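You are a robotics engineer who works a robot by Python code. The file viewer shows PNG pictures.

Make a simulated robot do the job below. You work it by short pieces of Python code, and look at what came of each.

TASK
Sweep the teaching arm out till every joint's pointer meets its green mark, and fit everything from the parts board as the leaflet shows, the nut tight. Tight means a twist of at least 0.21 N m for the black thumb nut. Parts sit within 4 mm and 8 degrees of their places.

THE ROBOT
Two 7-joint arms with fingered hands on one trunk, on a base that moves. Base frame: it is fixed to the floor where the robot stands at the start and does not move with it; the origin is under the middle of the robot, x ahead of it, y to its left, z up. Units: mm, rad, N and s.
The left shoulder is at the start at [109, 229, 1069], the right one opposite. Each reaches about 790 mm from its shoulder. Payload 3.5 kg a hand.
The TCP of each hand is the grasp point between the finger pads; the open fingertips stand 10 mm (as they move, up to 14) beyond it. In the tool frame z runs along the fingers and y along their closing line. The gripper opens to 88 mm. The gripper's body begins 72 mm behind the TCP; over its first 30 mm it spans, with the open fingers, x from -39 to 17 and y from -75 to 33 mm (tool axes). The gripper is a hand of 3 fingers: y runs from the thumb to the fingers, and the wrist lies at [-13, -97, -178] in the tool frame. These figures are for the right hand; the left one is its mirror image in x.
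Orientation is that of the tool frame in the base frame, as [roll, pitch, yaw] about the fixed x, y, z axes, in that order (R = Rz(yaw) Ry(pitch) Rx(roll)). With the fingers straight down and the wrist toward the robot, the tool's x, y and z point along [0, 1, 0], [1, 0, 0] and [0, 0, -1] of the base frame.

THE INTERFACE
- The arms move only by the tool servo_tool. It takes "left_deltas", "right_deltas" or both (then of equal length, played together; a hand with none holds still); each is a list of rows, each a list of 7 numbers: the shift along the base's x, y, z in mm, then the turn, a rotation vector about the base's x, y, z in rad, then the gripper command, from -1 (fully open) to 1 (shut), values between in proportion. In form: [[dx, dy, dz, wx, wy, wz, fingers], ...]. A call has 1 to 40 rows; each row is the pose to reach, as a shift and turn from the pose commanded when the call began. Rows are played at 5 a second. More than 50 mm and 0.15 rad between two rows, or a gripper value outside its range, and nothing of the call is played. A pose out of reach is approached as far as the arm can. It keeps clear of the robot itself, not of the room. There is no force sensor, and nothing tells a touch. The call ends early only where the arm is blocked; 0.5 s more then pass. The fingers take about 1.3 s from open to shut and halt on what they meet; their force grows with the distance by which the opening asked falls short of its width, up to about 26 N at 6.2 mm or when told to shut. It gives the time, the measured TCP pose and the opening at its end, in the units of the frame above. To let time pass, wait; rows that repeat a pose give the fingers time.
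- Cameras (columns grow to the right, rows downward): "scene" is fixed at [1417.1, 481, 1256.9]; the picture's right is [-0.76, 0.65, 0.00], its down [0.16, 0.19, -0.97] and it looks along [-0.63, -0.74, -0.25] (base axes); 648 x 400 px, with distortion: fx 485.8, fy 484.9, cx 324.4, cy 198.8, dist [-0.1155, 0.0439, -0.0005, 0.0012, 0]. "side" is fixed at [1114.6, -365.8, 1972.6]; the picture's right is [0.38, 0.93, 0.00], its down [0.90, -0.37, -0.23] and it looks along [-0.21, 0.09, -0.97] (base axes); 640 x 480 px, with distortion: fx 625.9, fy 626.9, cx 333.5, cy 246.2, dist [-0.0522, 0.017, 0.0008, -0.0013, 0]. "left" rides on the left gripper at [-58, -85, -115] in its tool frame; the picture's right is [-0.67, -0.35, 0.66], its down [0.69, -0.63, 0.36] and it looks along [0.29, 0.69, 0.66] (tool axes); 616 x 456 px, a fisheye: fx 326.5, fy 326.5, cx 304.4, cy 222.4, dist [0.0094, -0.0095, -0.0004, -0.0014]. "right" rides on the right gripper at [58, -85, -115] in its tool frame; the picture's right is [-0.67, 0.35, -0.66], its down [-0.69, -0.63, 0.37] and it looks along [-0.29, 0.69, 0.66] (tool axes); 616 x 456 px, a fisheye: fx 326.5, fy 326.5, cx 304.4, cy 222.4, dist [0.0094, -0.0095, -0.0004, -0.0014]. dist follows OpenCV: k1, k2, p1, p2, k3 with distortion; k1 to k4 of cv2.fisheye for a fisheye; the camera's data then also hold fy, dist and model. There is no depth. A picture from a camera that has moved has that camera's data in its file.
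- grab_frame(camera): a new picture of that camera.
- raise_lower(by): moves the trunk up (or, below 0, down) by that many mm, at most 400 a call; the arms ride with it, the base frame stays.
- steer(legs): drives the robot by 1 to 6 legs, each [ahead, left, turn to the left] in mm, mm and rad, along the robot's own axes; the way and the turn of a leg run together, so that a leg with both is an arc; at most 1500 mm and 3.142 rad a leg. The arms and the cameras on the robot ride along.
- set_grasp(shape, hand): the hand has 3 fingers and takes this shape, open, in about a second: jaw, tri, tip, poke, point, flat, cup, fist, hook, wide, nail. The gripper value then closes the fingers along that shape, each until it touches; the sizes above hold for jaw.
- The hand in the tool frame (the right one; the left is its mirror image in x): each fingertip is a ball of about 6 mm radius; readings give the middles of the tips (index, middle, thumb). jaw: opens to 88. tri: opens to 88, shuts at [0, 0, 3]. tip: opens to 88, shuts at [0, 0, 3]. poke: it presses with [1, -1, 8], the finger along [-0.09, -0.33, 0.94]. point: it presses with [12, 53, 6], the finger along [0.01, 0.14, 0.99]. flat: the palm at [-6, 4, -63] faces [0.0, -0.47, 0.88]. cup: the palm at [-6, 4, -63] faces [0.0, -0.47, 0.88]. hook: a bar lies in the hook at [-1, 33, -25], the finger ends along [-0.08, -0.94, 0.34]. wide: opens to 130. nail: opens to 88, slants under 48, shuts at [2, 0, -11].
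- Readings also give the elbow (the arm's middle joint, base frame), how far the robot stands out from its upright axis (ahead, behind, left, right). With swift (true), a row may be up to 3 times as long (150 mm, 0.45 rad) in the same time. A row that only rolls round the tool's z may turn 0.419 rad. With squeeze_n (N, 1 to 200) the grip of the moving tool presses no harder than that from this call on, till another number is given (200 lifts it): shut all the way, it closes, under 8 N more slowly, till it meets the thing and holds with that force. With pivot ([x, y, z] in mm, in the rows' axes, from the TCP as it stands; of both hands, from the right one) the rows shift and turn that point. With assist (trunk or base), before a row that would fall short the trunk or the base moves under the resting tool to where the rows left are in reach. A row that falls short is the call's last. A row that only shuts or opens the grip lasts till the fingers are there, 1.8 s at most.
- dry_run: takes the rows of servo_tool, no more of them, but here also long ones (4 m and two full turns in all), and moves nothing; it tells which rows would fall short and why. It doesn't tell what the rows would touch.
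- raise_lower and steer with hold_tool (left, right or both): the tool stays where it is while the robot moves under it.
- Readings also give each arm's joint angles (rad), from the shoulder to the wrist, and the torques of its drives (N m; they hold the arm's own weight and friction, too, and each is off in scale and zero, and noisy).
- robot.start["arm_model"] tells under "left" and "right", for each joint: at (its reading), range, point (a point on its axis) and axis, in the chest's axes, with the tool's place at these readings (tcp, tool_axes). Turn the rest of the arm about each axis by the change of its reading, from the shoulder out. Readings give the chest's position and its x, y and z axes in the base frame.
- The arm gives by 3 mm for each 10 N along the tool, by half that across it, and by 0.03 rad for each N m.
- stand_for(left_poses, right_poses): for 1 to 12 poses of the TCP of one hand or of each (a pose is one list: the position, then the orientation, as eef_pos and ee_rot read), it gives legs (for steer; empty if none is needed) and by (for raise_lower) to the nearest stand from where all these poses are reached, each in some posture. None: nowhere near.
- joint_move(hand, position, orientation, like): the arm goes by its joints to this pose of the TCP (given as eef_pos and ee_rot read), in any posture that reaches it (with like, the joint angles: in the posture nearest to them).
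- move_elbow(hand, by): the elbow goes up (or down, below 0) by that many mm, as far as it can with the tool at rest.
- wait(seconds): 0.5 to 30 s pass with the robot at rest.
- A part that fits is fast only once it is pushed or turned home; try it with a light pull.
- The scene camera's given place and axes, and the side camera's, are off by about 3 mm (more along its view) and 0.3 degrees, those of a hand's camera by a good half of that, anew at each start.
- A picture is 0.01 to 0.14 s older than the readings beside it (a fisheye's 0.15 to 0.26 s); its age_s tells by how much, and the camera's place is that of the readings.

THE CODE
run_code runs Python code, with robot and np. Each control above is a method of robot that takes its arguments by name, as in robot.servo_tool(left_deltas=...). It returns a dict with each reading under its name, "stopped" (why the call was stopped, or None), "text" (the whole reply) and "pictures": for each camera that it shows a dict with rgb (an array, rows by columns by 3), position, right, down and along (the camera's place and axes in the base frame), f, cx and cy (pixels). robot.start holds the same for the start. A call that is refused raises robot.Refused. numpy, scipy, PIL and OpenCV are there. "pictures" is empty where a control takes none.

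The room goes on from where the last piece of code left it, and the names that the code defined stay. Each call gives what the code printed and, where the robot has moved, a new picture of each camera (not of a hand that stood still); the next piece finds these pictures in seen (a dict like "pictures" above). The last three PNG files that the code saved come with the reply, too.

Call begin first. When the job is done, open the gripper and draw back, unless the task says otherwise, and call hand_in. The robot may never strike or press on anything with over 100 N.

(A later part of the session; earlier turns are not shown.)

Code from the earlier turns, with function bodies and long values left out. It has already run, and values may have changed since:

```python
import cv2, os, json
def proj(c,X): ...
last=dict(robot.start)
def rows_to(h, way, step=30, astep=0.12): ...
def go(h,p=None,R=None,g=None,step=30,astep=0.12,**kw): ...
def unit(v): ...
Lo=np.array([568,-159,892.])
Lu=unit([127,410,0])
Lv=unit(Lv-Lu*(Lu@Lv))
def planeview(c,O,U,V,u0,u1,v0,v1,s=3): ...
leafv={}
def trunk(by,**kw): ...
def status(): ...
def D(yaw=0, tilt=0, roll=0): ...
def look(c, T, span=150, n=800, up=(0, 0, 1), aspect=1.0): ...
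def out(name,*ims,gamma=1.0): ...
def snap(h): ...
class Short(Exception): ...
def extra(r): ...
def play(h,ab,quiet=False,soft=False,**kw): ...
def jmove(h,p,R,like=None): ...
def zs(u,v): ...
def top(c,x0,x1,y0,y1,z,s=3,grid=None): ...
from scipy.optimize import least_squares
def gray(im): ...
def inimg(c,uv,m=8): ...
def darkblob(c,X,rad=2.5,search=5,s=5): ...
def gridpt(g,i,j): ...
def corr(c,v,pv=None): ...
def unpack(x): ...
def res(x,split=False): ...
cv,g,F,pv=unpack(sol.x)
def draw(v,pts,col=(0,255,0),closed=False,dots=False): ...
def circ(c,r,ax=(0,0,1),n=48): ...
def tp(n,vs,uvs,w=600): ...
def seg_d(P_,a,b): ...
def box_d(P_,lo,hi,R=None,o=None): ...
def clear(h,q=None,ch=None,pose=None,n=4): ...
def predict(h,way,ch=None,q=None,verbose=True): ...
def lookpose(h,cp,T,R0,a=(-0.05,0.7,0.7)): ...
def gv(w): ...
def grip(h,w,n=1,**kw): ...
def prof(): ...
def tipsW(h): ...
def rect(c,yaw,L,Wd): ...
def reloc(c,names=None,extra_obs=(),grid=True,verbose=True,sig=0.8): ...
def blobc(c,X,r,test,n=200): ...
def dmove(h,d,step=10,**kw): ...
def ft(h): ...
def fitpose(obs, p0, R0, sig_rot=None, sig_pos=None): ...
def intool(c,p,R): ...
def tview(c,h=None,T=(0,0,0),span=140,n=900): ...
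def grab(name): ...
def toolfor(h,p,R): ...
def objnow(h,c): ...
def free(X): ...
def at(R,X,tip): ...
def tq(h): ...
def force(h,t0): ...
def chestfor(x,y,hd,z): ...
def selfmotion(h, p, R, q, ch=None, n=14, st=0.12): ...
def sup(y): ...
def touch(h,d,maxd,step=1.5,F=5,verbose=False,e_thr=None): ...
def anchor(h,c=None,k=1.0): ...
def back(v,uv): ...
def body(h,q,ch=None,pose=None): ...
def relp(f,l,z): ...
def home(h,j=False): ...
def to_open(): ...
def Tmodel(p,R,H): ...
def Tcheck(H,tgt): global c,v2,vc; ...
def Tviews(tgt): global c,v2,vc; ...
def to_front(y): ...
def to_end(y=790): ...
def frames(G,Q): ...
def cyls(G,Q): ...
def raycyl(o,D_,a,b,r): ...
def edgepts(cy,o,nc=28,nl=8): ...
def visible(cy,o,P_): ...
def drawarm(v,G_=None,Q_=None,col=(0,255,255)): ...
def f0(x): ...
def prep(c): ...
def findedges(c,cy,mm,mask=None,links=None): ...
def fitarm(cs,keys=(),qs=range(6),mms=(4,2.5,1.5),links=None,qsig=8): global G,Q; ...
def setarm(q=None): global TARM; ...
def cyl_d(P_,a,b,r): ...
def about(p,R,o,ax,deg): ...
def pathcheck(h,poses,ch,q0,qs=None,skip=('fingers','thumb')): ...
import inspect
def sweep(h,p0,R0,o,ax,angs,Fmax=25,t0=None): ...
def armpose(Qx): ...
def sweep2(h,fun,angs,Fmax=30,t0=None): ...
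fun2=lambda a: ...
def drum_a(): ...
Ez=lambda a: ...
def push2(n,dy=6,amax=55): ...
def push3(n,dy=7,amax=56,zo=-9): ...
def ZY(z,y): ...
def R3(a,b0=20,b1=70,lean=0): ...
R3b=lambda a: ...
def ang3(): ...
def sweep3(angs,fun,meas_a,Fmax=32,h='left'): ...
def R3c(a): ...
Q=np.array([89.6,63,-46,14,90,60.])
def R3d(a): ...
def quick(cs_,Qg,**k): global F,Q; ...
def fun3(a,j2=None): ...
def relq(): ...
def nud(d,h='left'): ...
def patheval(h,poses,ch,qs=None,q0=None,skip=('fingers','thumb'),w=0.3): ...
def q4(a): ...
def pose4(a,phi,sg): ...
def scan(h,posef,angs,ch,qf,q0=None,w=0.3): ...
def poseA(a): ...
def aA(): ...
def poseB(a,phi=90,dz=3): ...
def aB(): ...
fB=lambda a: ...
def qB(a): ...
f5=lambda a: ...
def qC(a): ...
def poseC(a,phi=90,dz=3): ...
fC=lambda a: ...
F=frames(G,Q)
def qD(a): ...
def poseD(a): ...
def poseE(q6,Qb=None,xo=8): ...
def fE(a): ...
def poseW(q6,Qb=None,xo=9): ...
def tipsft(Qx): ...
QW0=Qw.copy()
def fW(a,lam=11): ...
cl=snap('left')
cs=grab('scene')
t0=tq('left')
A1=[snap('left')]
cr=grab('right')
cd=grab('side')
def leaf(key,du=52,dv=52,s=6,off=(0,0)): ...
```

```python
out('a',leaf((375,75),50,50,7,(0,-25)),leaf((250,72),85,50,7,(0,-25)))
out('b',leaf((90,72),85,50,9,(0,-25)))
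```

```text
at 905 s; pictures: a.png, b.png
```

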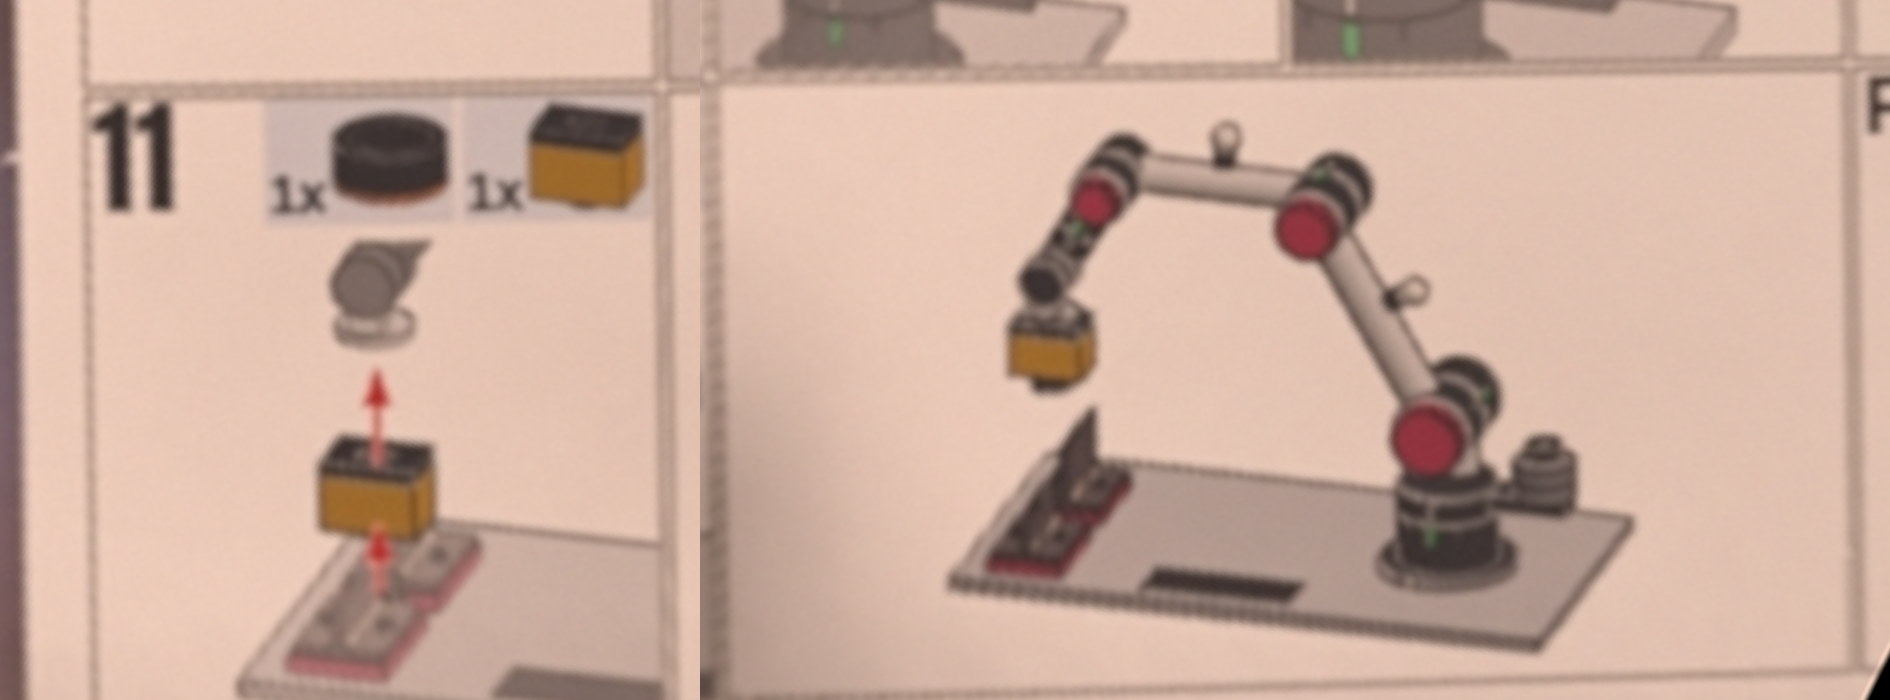

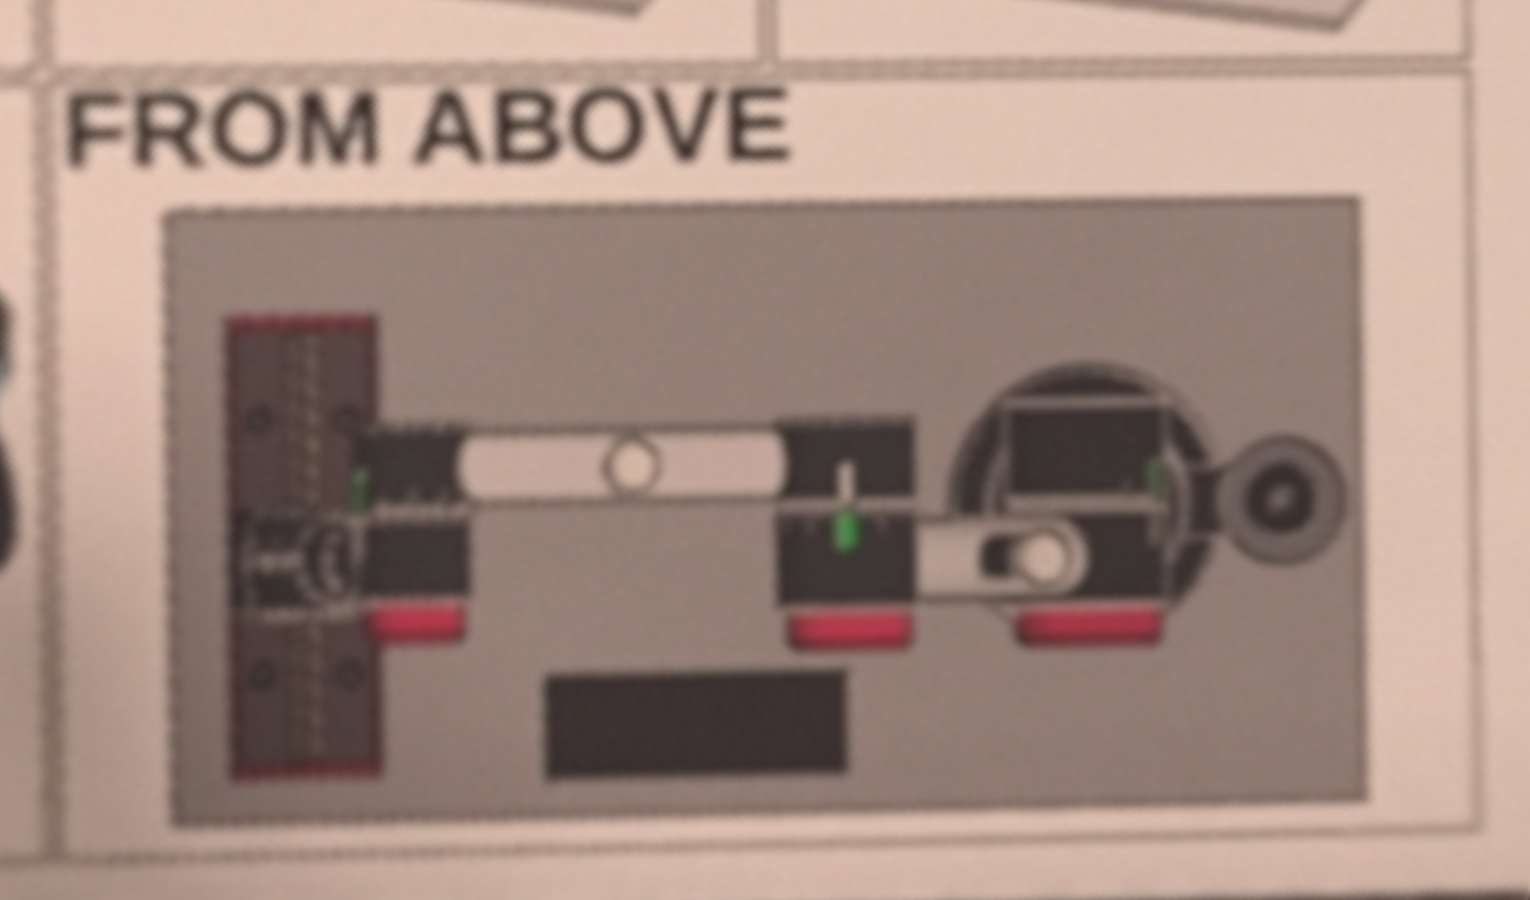

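```python
way=[(np.array([1060,340,1130.]),ZY([-0.9,-0.1,-0.3],[0,-1,-0.3])),(np.array([1070,370,1250.]),ZY([-0.5,-0.1,-0.8],[0,-1,0])),(np.array([1090,440,1400.]),D(-88,5))]
predict('left',way)
for w_ in way:
    go('left',*w_); A1.append(snap('left'))
home('left'); cs=grab('scene'); cd=grab('side'); cr=grab('right')
quick([cs,cd,cr]+A1,Q); print(relq()); status()
out('a',look(cs,F['W']+[0,0,-40],200,700),look(cr,F['W']+[0,0,-40],200,700))
```

```text
pred left err 0.0 margin 0.6 q [ 1.72  1.18 -0.81  1.83  2.16 -2.17  1.76] elbow [1317.93  660.58 1417.65] [(79, 'fingers', 'tees'), (80, 'fingers', 'tarm'), (84, 'thumb', 'tarm'), (112, 'palm', 'tees')]
left at [1061.39  339.19 1130.1 ] err [ 1.39 -0.81  0.1 ] rerr [ 0.04 -0.24 -0.02] w 52.6 t 906.2
left at [1069.1   370.18 1249.5 ] err [-0.9   0.18 -0.5 ] rerr [-0.19 -0.03 -0.03] w 52.6 t 909.2
left at [1088.96  440.3  1399.1 ] err [-1.04  0.3  -0.9 ] rerr [-0.18 -0.18 -0.15] w 52.6 t 911.5
left at [1111.46  456.59 1433.9 ] err [ 0.11 -0.66  0.  ] rerr [-0.24 -0.12 -0.05] w 52.6 t 912.9
Q [ 89.85  60.06  -1.12 -61.36  -0.25 -30.77] n [672, 452, 615, 577, 570, 611, 622, 511] med res px 0.42
[ 89.9  60.1 -61.2 -60.2  -0.2 -30.8]
left [1111.46  456.59 1433.9 ] w 52.6 jaw elbow [1325.55  676.41 1436.3 ] q [1.794, 1.241, -0.803, 1.796, 2.274, -2.231, 1.735]
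right [ 682.72  449.83 1428.7 ] w 72.3 jaw elbow [ 445.19  695.07 1475.1 ] q [2.086, 1.368, -1.227, 1.84, 2.244, -1.902, 1.571]
base [882.75 890.34 -88.21] chest [ 882.7   911.33 1288.  ] [-364.0, 90.0]
at 913 s; pictures: scene, left, side, a.png
```

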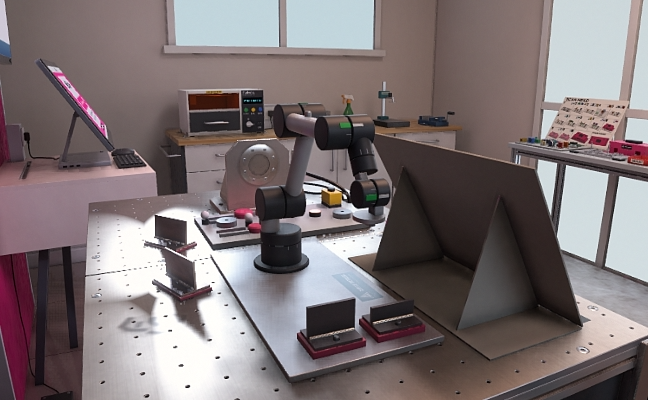

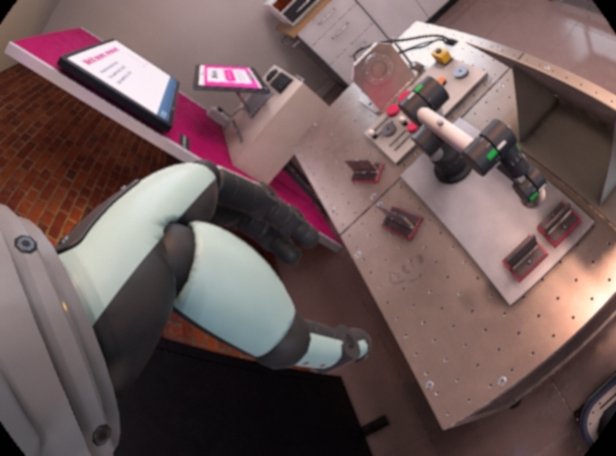

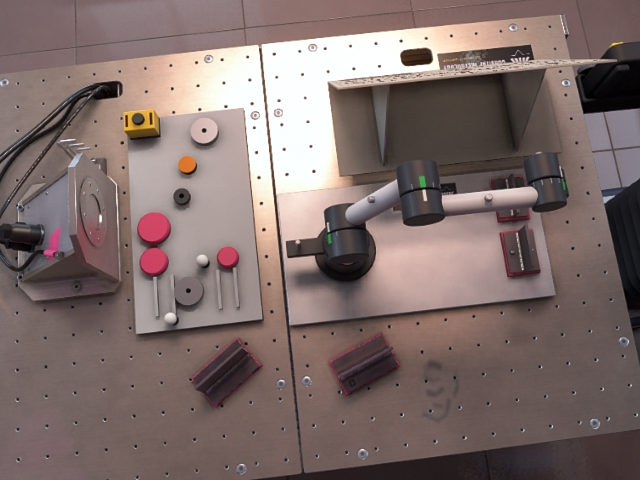

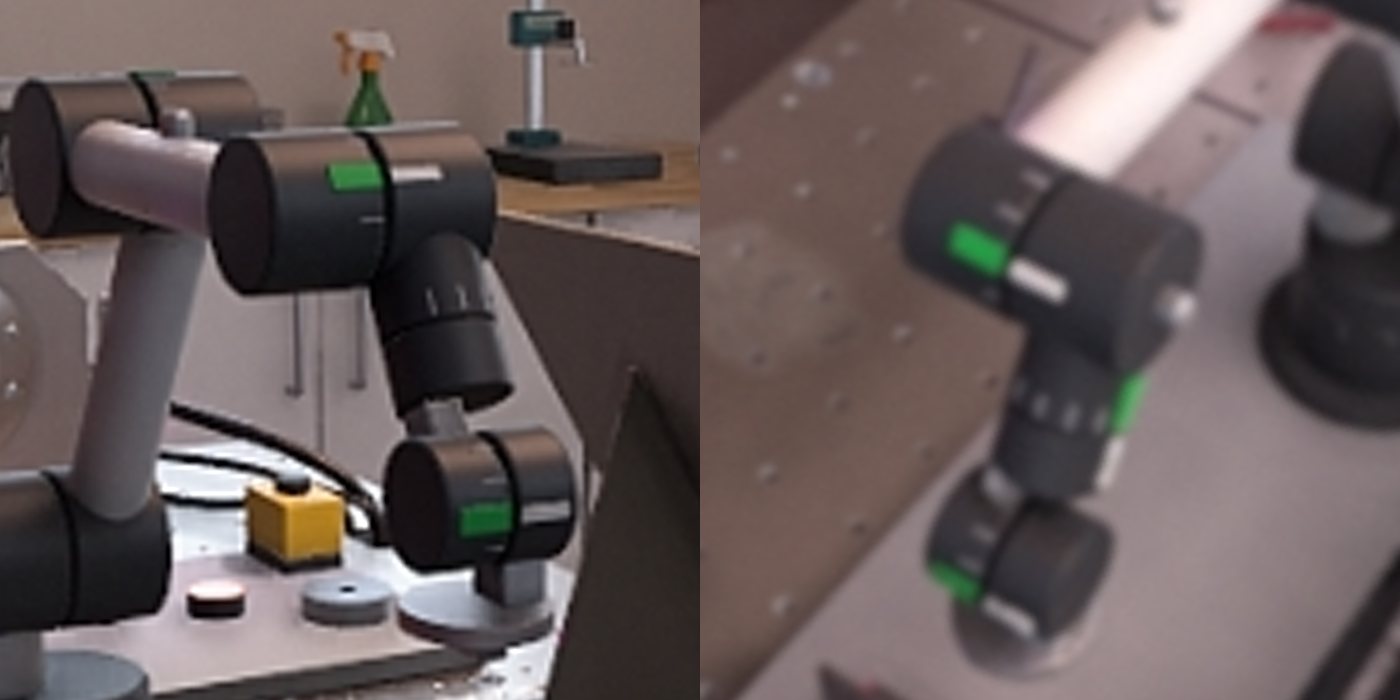

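```python
trunk(-45); to_open(); 
print(last['left_joint angles'],last['right_joint angles'])
to_front(-50); status()
cr=snap('right'); out('a',cr)
```

```text
chest [ 883.56  904.29 1246.6 ] [-319.0, 135.0]
base [ 864.28 1102.39  -88.33]
base [ 397.57 1119.44  -88.5 ]
base [ 127.62 1005.26  -88.44]
base [ 128.16 1000.43   -0.61]
[2.025, 1.358, -1.1, 1.841, 2.258, -1.991, 1.621] [2.107, 1.389, -1.211, 1.874, 2.258, -1.92, 1.599]
base [130.51 488.92  -0.67]
base [128.7  487.99  -0.27]
base [135.24 -50.29  -0.27]
base [220.01 -44.56  -0.5 ]
left [ 668.6   168.93 1385.9 ] w 52.6 jaw elbow [ 422.75  394.43 1420.9 ] q [2.026, 1.36, -1.101, 1.843, 2.26, -1.993, 1.623]
right [ 661.61 -261.22 1382.2 ] w 72.3 jaw elbow [ 409.38 -491.7  1430.9 ] q [2.107, 1.391, -1.211, 1.876, 2.26, -1.92, 1.6]
base [220.01 -44.56  -0.5 ] chest [ 213.94  -44.42 1246.7 ] [-322.0, 133.0]
at 935 s; pictures: scene, right, left, side, a.png
```

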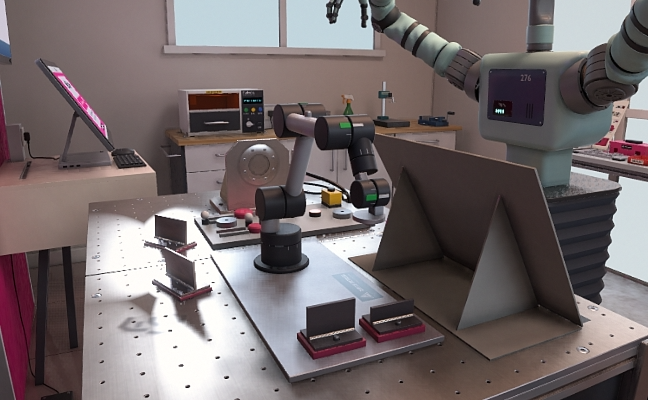

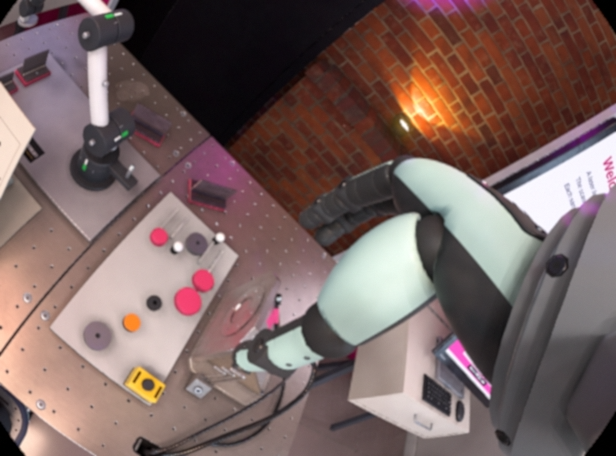

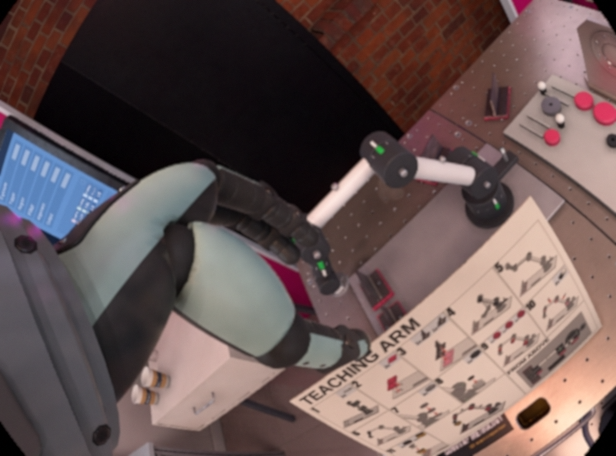

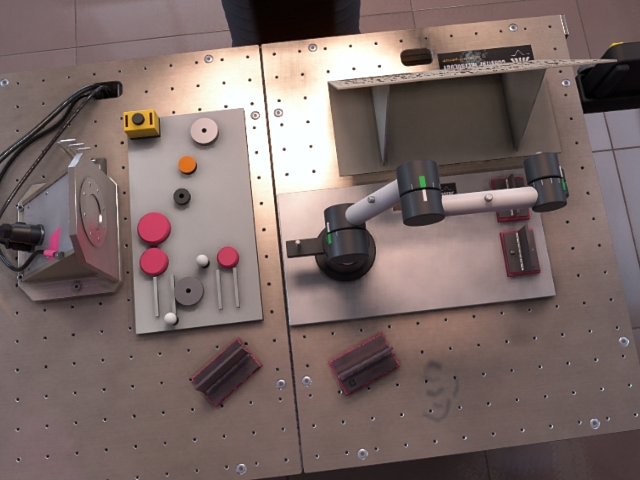

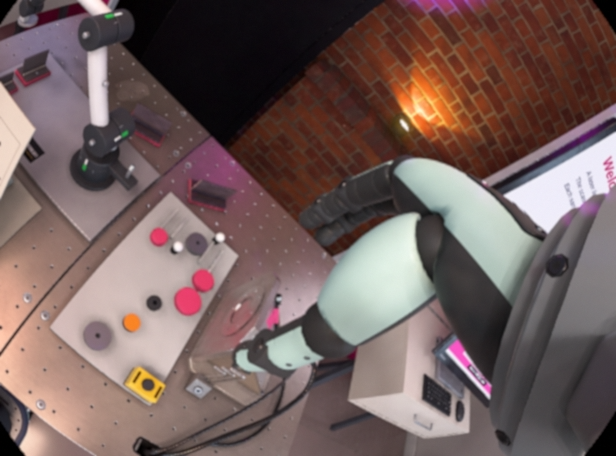

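```python
anchor('left'); anchor('right')
dmove('left',[-30,0,70])
trunk(-165); robot.wait(seconds=0.5); status(); cr=snap('right'); anchor('right',cr)
SV=[]
sp=[([760,-250,1040],D(0,10)),([860,-260,1030],D(0,10)),([960,-270,1020],D(0,10)),([990,-200,1030],D(30,10)),([930,-150,1050],D(40,5)),([931,-95,1070],D(0,0))]
predict('right',sp)
```

```text
left at [ 634.01  167.71 1459.6 ] err [-4.59 -1.22  3.7 ] rerr [-0.17 -0.17 -0.06] w 52.6 t 938.0
chest [ 262.3   -44.48 1077.4 ] [-157.0, 298.0]
left [ 630.38  168.76 1294.4 ] w 52.6 jaw elbow [ 429.22  390.35 1289.5 ] q [2.669, 1.438, -1.328, 1.784, 2.625, -2.239, 1.756]
right [ 652.45 -261.54 1220.  ] w 72.3 jaw elbow [ 439.34 -504.17 1252.3 ] q [2.386, 1.506, -1.182, 2.004, 2.431, -2.077, 1.759]
base [223.02 -45.99  -0.04] chest [ 262.3   -44.48 1077.4 ] [-157.0, 298.0]
pred right err 0.0 margin 0.36 q [ 2.06  0.54 -1.32  0.82  1.81 -1.55  1.21] elbow [ 609.6  -274.58 1181.97] [(49, 'fore', 'fixture'), (63, 'fingers', 'tarm'), (66, 'thumb', 'tarm'), (81, 'wrist', 'fixture')]
at 942 s; pictures: scene, right, left, side
```

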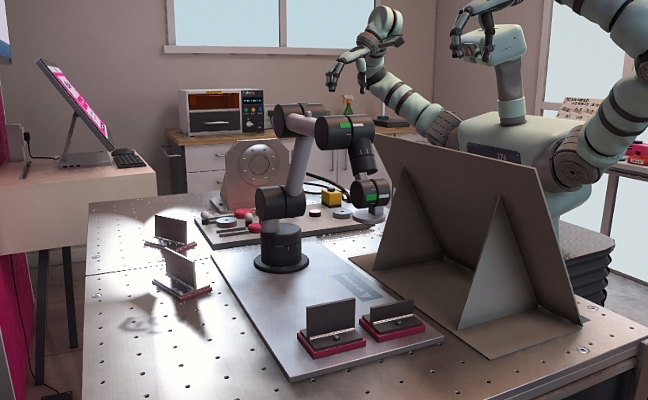

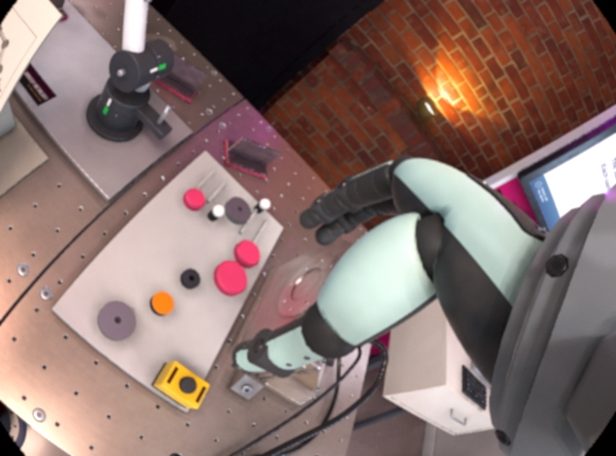

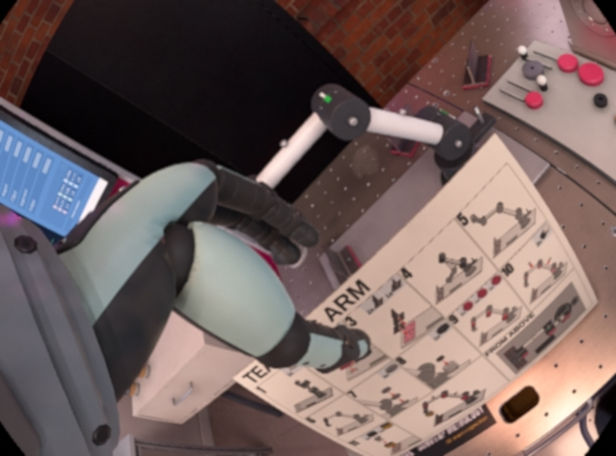

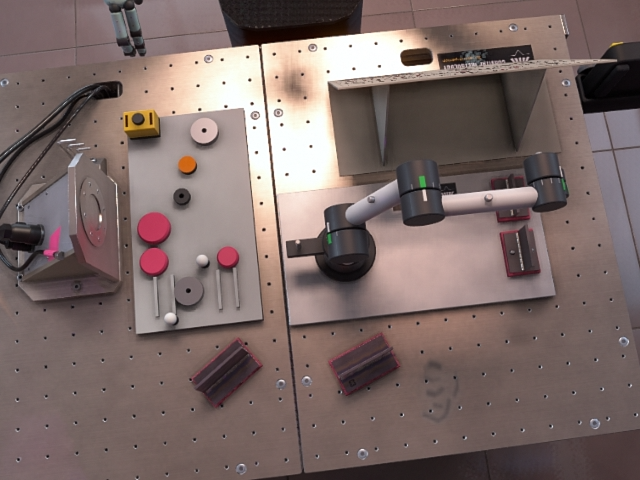

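```python
for p,R in sp:
    go('right',p,R,-1); c=snap('right'); c=reloc(c); SV.append(c); anchor('right',c,0.6); print(clear('right',n=2))
out('a',*[c['rgb'] for c in SV[:3]]); out('b',*[c['rgb'] for c in SV[3:]])
```

```text
right at [ 763.78 -249.4  1037.2 ] err [ 3.78  0.6  -2.8 ] rerr [ 0.    0.05 -0.03] w 87.1 t 943.9
reloc n 7 [-0.29 -0.48  0.55] [-0.01 -0.    0.  ] rms 0.19177726667619402 tcp [ 763.21 -249.46 1038.31] tcp-cmd [ 3.21  0.54 -1.69]
[(128, 'wrist', 'fixture'), (131, 'palm', 'fixture')]
right at [ 859.51 -261.34 1030.1 ] err [-0.49 -1.34  0.1 ] rerr [ 0.    0.05 -0.03] w 87.1 t 945.8
reloc n 5 [ 0.9   0.26 -0.62] [-0.02 -0.03  0.  ] rms 0.1499305757063299 tcp [ 860.81 -260.59 1030.05] tcp-cmd [ 0.81 -0.59  0.05]
[(94, 'fore', 'fixture'), (95, 'wrist', 'fixture')]
right at [ 958.79 -268.22 1021.  ] err [-1.21  1.78  1.  ] rerr [ 0.    0.05 -0.03] w 87.1 t 947.6
reloc n 7 [ 0.44 -0.46 -0.21] [-0.01  0.03 -0.05] rms 0.9853753726424638 tcp [ 959.49 -268.35 1020.45] tcp-cmd [-0.51  1.65  0.45]
[(50, 'fore', 'fixture'), (84, 'wrist', 'fixture')]
right at [ 990.65 -199.36 1030.1 ] err [0.65 0.64 0.1 ] rerr [-0.02 -0.08  0.17] w 87.1 t 950.2
reloc n 7 [-0.15 -0.18  0.71] [-0.   -0.04 -0.02] rms 1.5364728823766014 tcp [ 990.69 -199.48 1030.9 ] tcp-cmd [0.69 0.52 0.9 ]
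[(59, 'fore', 'fixture'), (89, 'upper', 'fixture')]
right at [ 928.45 -147.41 1045.7 ] err [-1.55  2.59 -4.3 ] rerr [-0.    0.27  0.2 ] w 87.1 t 951.8
reloc n 6 [ 0.12 -0.26  1.47] [-0.   -0.02 -0.13] rms 0.36391136298229365 tcp [ 928.83 -148.16 1047.62] tcp-cmd [-1.17  1.84 -2.38]
[(73, 'fingers', 'tarm'), (81, 'fore', 'fixture')]
right at [ 930.25  -95.32 1070.6 ] err [-0.75 -0.32  0.6 ] rerr [ 0.06 -0.26  0.09] w 87.1 t 954.3
reloc n 7 [0.7  0.01 0.24] [-0.01 -0.02 -0.08] rms 0.3318647485419065 tcp [ 931.12  -95.67 1070.8 ] tcp-cmd [ 0.12 -0.67  0.8 ]
[(65, 'fingers', 'tarm'), (68, 'thumb', 'tarm')]
at 955 s; pictures: scene, right, side, a.png, b.png
```

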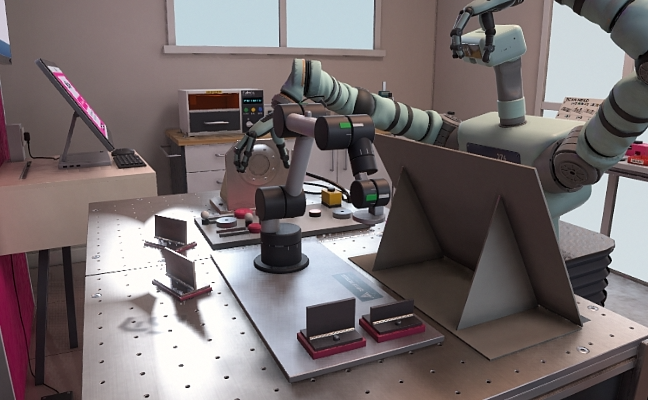

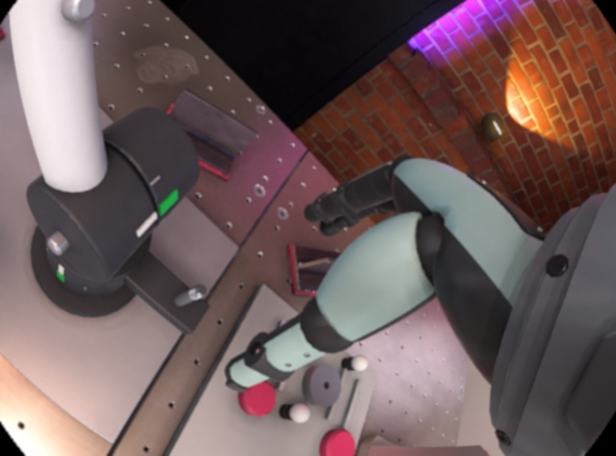

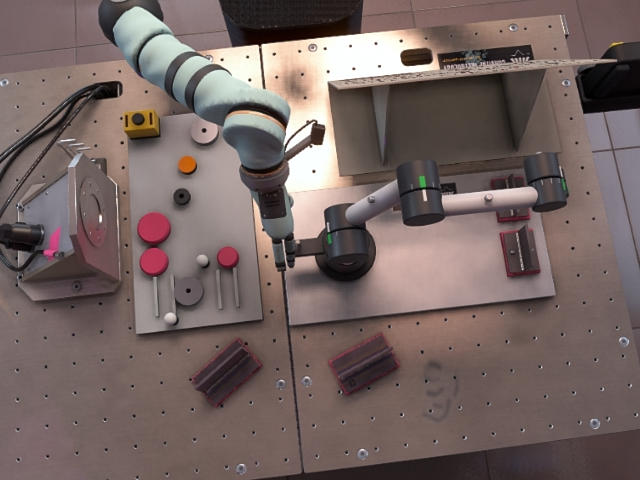

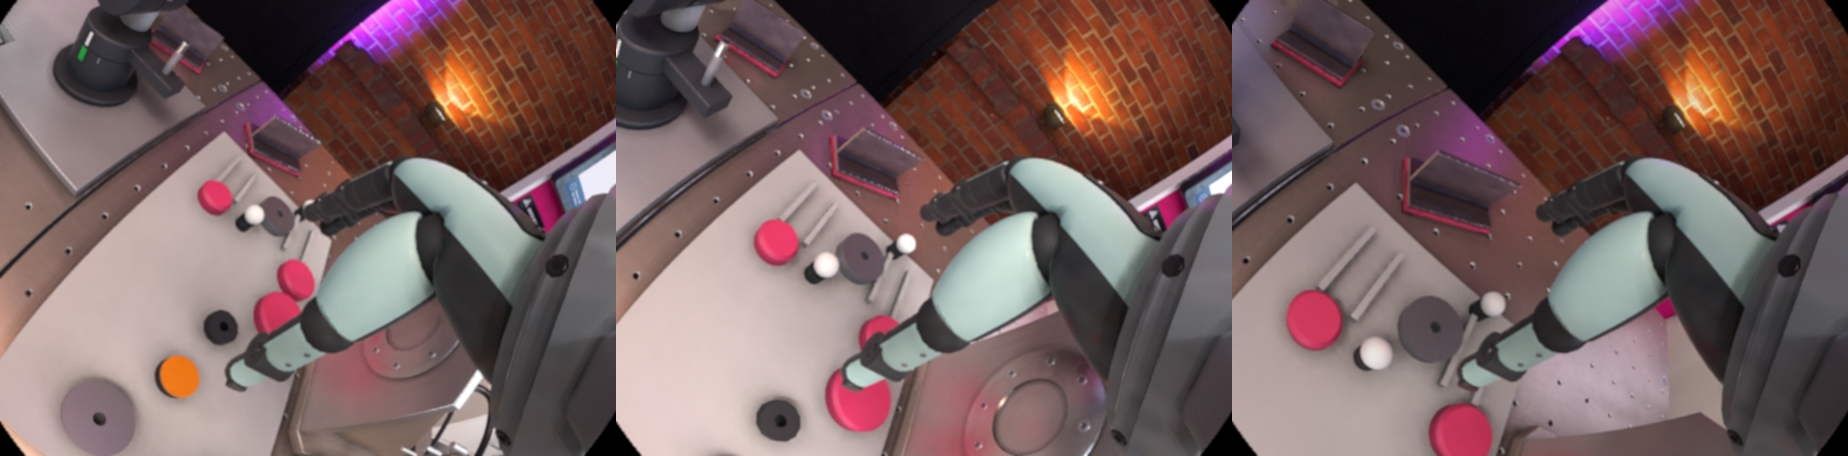

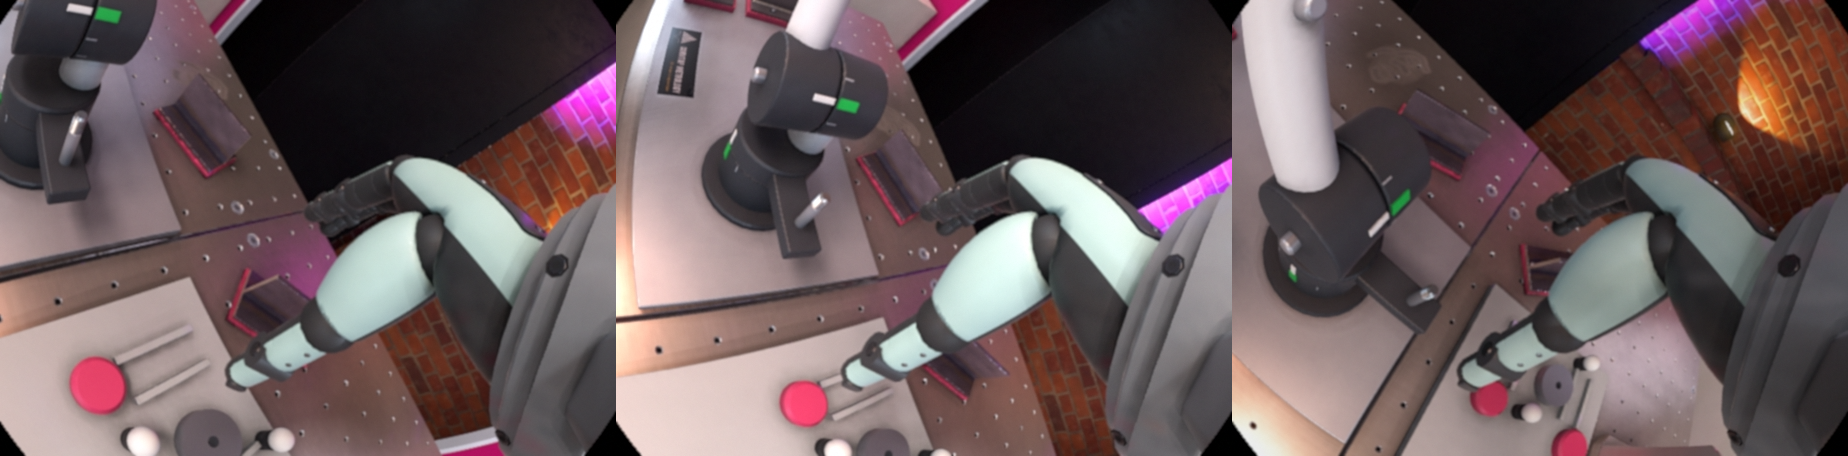

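```python
def fitc(cs,fun,x0,sig,mms=(4,2.5,1.5),name='',links=None,occl=None,verbose=True):
    x=np.array(x0,float); x0=x.copy(); sig=np.array(sig,float)*np.ones(len(x))
    for mm in mms:
        cy=fun(x); E_=[]
        for c in cs:
            idx,U,nr,w=findedges(c,cy,mm,links=links)
            if occl is not None and len(idx):
                k=occl(c,U); idx,U,nr,w=idx[k],U[k],nr[k],w[k]
            E_.append((idx,U,nr,w))
        def f(v):
            cy=fun(v); r=[]
            for c,(idx,U,nr,w) in zip(cs,E_):
                if len(idx): r.append(((proj(c,edgepts(cy,c['position'])[0][idx])-U)*nr).sum(1)*w/0.5)
            return np.concatenate(r+[(v-x0)/sig])
        s=least_squares(f,x,loss='cauchy',max_nfev=20); x=s.x
    if verbose: print(name,x.round(2),'n',[len(e[0]) for e in E_],'med px',round(float(np.median(np.abs(s.fun)))*0.5,2))
    return x
def drawc(v,cy,col=(0,255,255)):
    P_,T_,I=edgepts(cy,v['position'],70,14); m=visible(cy,v['position'],P_); v['rgb']=np.ascontiguousarray(v['rgb'])
    for uv in proj(v,P_[m]):
        if abs(uv).max()<5000: cv2.circle(v['rgb'],(int(round(uv[0])),int(round(uv[1]))),0,col,1)
    return v
vc=lambda x:[(np.array([x[0],x[1],x[4]]),np.array([x[0],x[1],x[2]]),x[3])]   # x,y,top,r,bottom
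ZB=896.5
def seenby(X,cs=None,maxd=330):
    o=[]
    for c in (SV if cs is None else cs):
        uv=proj(c,np.array(X,float))
        if inimg(c,uv,20) and np.linalg.norm(c['position']-X)<maxd and (X-c['position'])@c['along']>0: o.append(c)
    return o
PART={}
for n_,x0,vs_ in (('post',[931,-78,996,4,961],[0,1,3,4,5]),('w1',[973.7,-278,910,25,ZB],[1,2,3,5]),('w2',[679.6,-232.7,910,25,ZB],[0]),('nut',[800.5,-280.8,911,15,ZB],[0,1]),('capS',[921,-206,910,18.5,ZB],[0,1,2,3,4]),('lcap',[742,-269,910,16.5,ZB],[0])):
    PART[n_]=fitc([SV[i] for i in vs_],vc,x0,[5,5,5,3,0.3 if n_!='post' else 4],name=n_)
out('a',*[drawc(look(SV[i],np.r_[PART['post'][:2],980],70,380),vc(PART['post'])) for i in (0,1,3,4,5)])
out('b',*[drawc(look(SV[i],PART[k][:3],80,380),vc(PART[k])) for k,i in (('w1',2),('w2',0),('nut',1),('capS',2),('lcap',0))])
```

```text
post [930.15 -79.37 998.86   3.91 961.6 ] n [61, 57, 61, 56, 55] med px 0.2
w1 [ 973.59 -278.36  909.37   24.95  896.44] n [50, 42, 25, 36] med px 0.12
w2 [ 683.04 -234.41  897.46   27.77  896.51] n [60] med px 0.17
nut [ 801.38 -280.68  908.82   14.52  900.68] n [53, 54] med px 0.16
capS [ 920.59 -207.04  907.06   18.6   896.94] n [59, 59, 57, 57, 59] med px 0.16
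lcap [ 741.78 -267.89  907.38   15.63  896.51] n [59] med px 0.18
at 955 s; pictures: a.png, b.png
```

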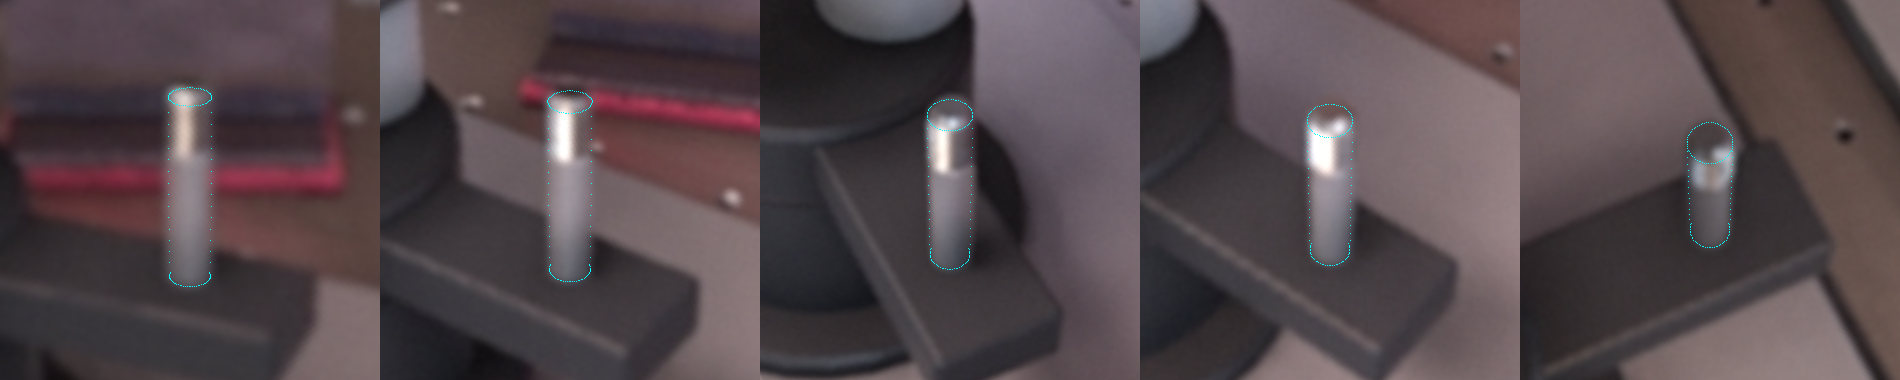

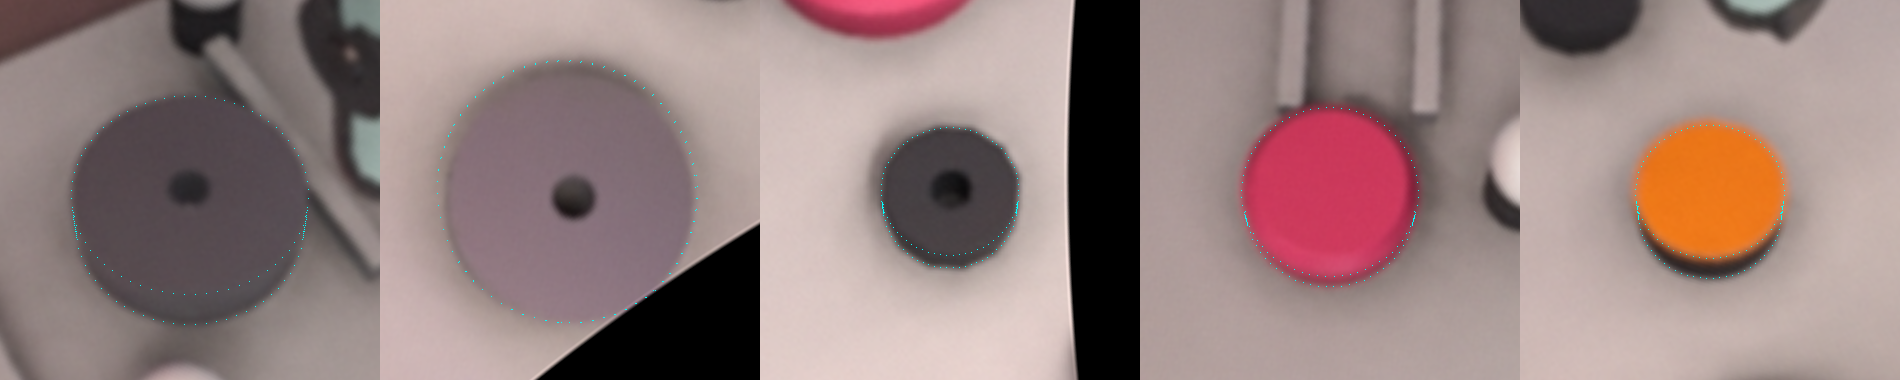

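```python
POSTX=PART['post'].copy()
w2=np.array([679.6,-232.7,909.4]); Rg=D(0,0)
pg=w2+[0,0,-2.2]+Rg[:,0]*1.0
way=[([850,-170,1080],Rg),(pg+[0,0,110],Rg),(pg+[0,0,45],Rg)]
predict('right',way+[(pg,Rg)])
play('right',rows_to('right',[(way[0][0],Rg,gv(66))]+way[1:]))
c=reloc(snap('right')); anchor('right',c,0.8); SV.append(c)
PART['w2']=fitc([SV[0],c],vc,[679.6,-232.7,909.4,25,ZB],[3,3,0.3,0.3,0.3],name='w2')
out('a',drawc(look(c,w2,120,600),vc(PART['w2'])),c)
```

```text
pred right err 0.0 margin 0.1 q [ 1.68  1.39 -1.4   2.42  1.43 -1.54  2.  ] elbow [ 502.19 -514.47 1141.16] [(9, 'fingers', 'table'), (14, 'thumb', 'table'), (73, 'palm', 'table'), (79, 'cam', 'leaflet')]
right at [ 680.62 -233.77  953.8 ] err [ 1.02 -2.07  1.6 ] rerr [-0.06  0.15 -0.03] w 66.6 t 958.7
reloc n 13 [ 0.59 -0.64  0.77] [ 0.01 -0.01 -0.07] rms 0.17149712475427414 tcp [ 681.02 -233.16  954.12] tcp-cmd [ 1.42 -1.46  1.92]
w2 [ 679.94 -232.97  909.21   25.18  896.56] n [33, 44] med px 0.18
at 959 s; pictures: scene, right, side, a.png
```

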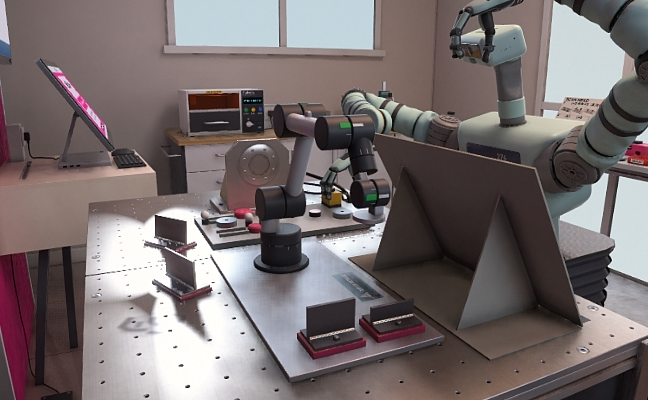

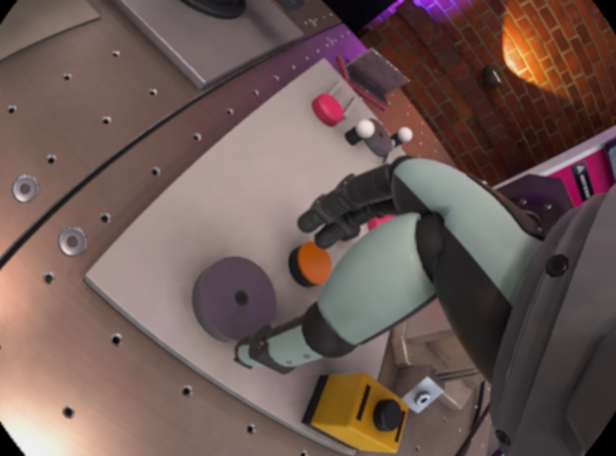

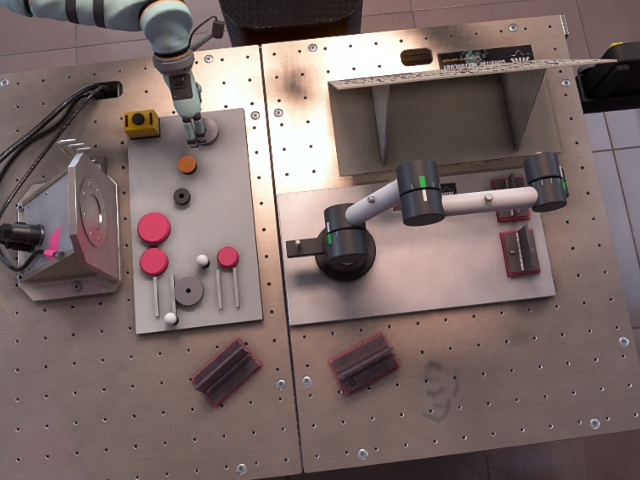

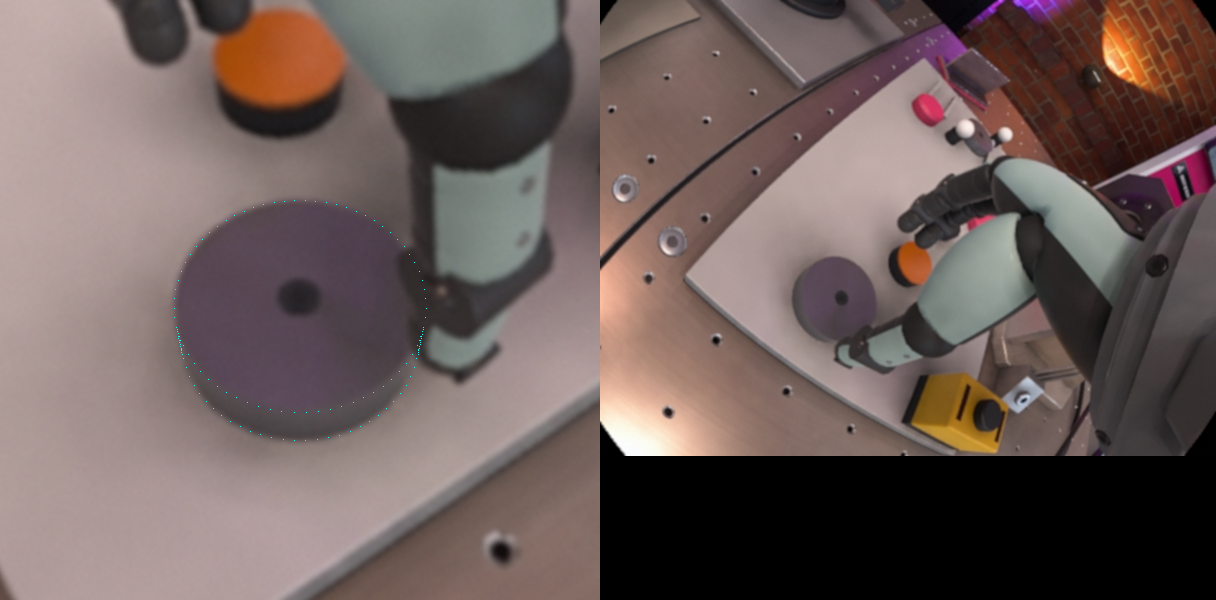

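```python
pg=np.array([680,-233,909.3-2.8])+Rg[:,0]*1.0
go('right',pg+[0,0,15],step=15); t0=tq('right'); go('right',pg,step=6); print(force('right',t0))
grip('right',30,2,squeeze_n=14); ft('right')
c0=reloc(snap('right'),names=['w1','nut'])
dmove('right',[0,0,24],step=8); dmove('right',[0,0,60],step=20); print(force('right',t0)); ft('right')
c=snap('right')
def tcyl(c):
    p,R=c['tool']
    def fun(x):   # tool-frame: centre of the top face x,y,z ; tilt a,b
        ax=R@unit(np.array([x[3],x[4],1.])); t=p+R@x[:3]; return [(t+ax*HH,t,RR)]
    return fun
HH,RR=12.9,25.0
xw=fitc([c],tcyl(c),[-1,0,-2.8,0,0],[3,3,1,0.03,0.03],name='in tool')
out('a',drawc(tview(c,span=110,n=700),tcyl(c)(xw)),drawc(tview(c0,span=110,n=700),tcyl(c0)(xw)))
```

```text
right at [ 679.03 -231.83  920.  ] err [-0.97  0.17 -1.5 ] rerr [-0.03  0.04  0.01] w 66.6 t 960.2
right at [ 681.17 -232.05  905.6 ] err [ 1.17 -0.05 -0.9 ] rerr [-0.03  0.04 -0.11] w 66.6 t 961.1
[ 0.25  0.5  -0.08]
right at [ 681.5  -232.48  905.5 ] err [ 1.5  -0.48 -1.  ] rerr [-0.03 -0.07  0.01] w 39.4 t 962.6
right tips [[5.3, 25.1, 2.6], [-8.9, 25.8, 3.4], [1.1, -27.5, 2.3]] w 39.4 tq [9.1, 3.55, 4.86, 0.03, 0.0, -0.03, -0.02]
reloc n 11 [0.04 0.22 0.48] [-0.01  0.02 -0.01] rms 0.20621420753665476 tcp [ 680.6  -231.67  905.89] tcp-cmd [ 0.6   0.33 -0.61]
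right at [ 678.73 -231.5   928.  ] err [-1.27  0.5  -2.5 ] rerr [ 0.08 -0.07 -0.11] w 38.6 t 963.9
right at [ 678.45 -230.54  989.  ] err [-1.55  1.46 -1.5 ] rerr [0.08 0.04 0.01] w 38.3 t 964.9
[ 4.75  2.94 -0.93]
right tips [[5.1, 25.0, 4.4], [-9.4, 24.9, 4.2], [1.1, -27.5, 2.3]] w 38.3 tq [9.46, 1.93, 5.81, -1.93, -0.62, -0.15, 0.01]
in tool [-1.37 -2.18 -2.92  0.    0.03] n [32] med px 0.25
at 965 s; pictures: scene, right, side, a.png
```

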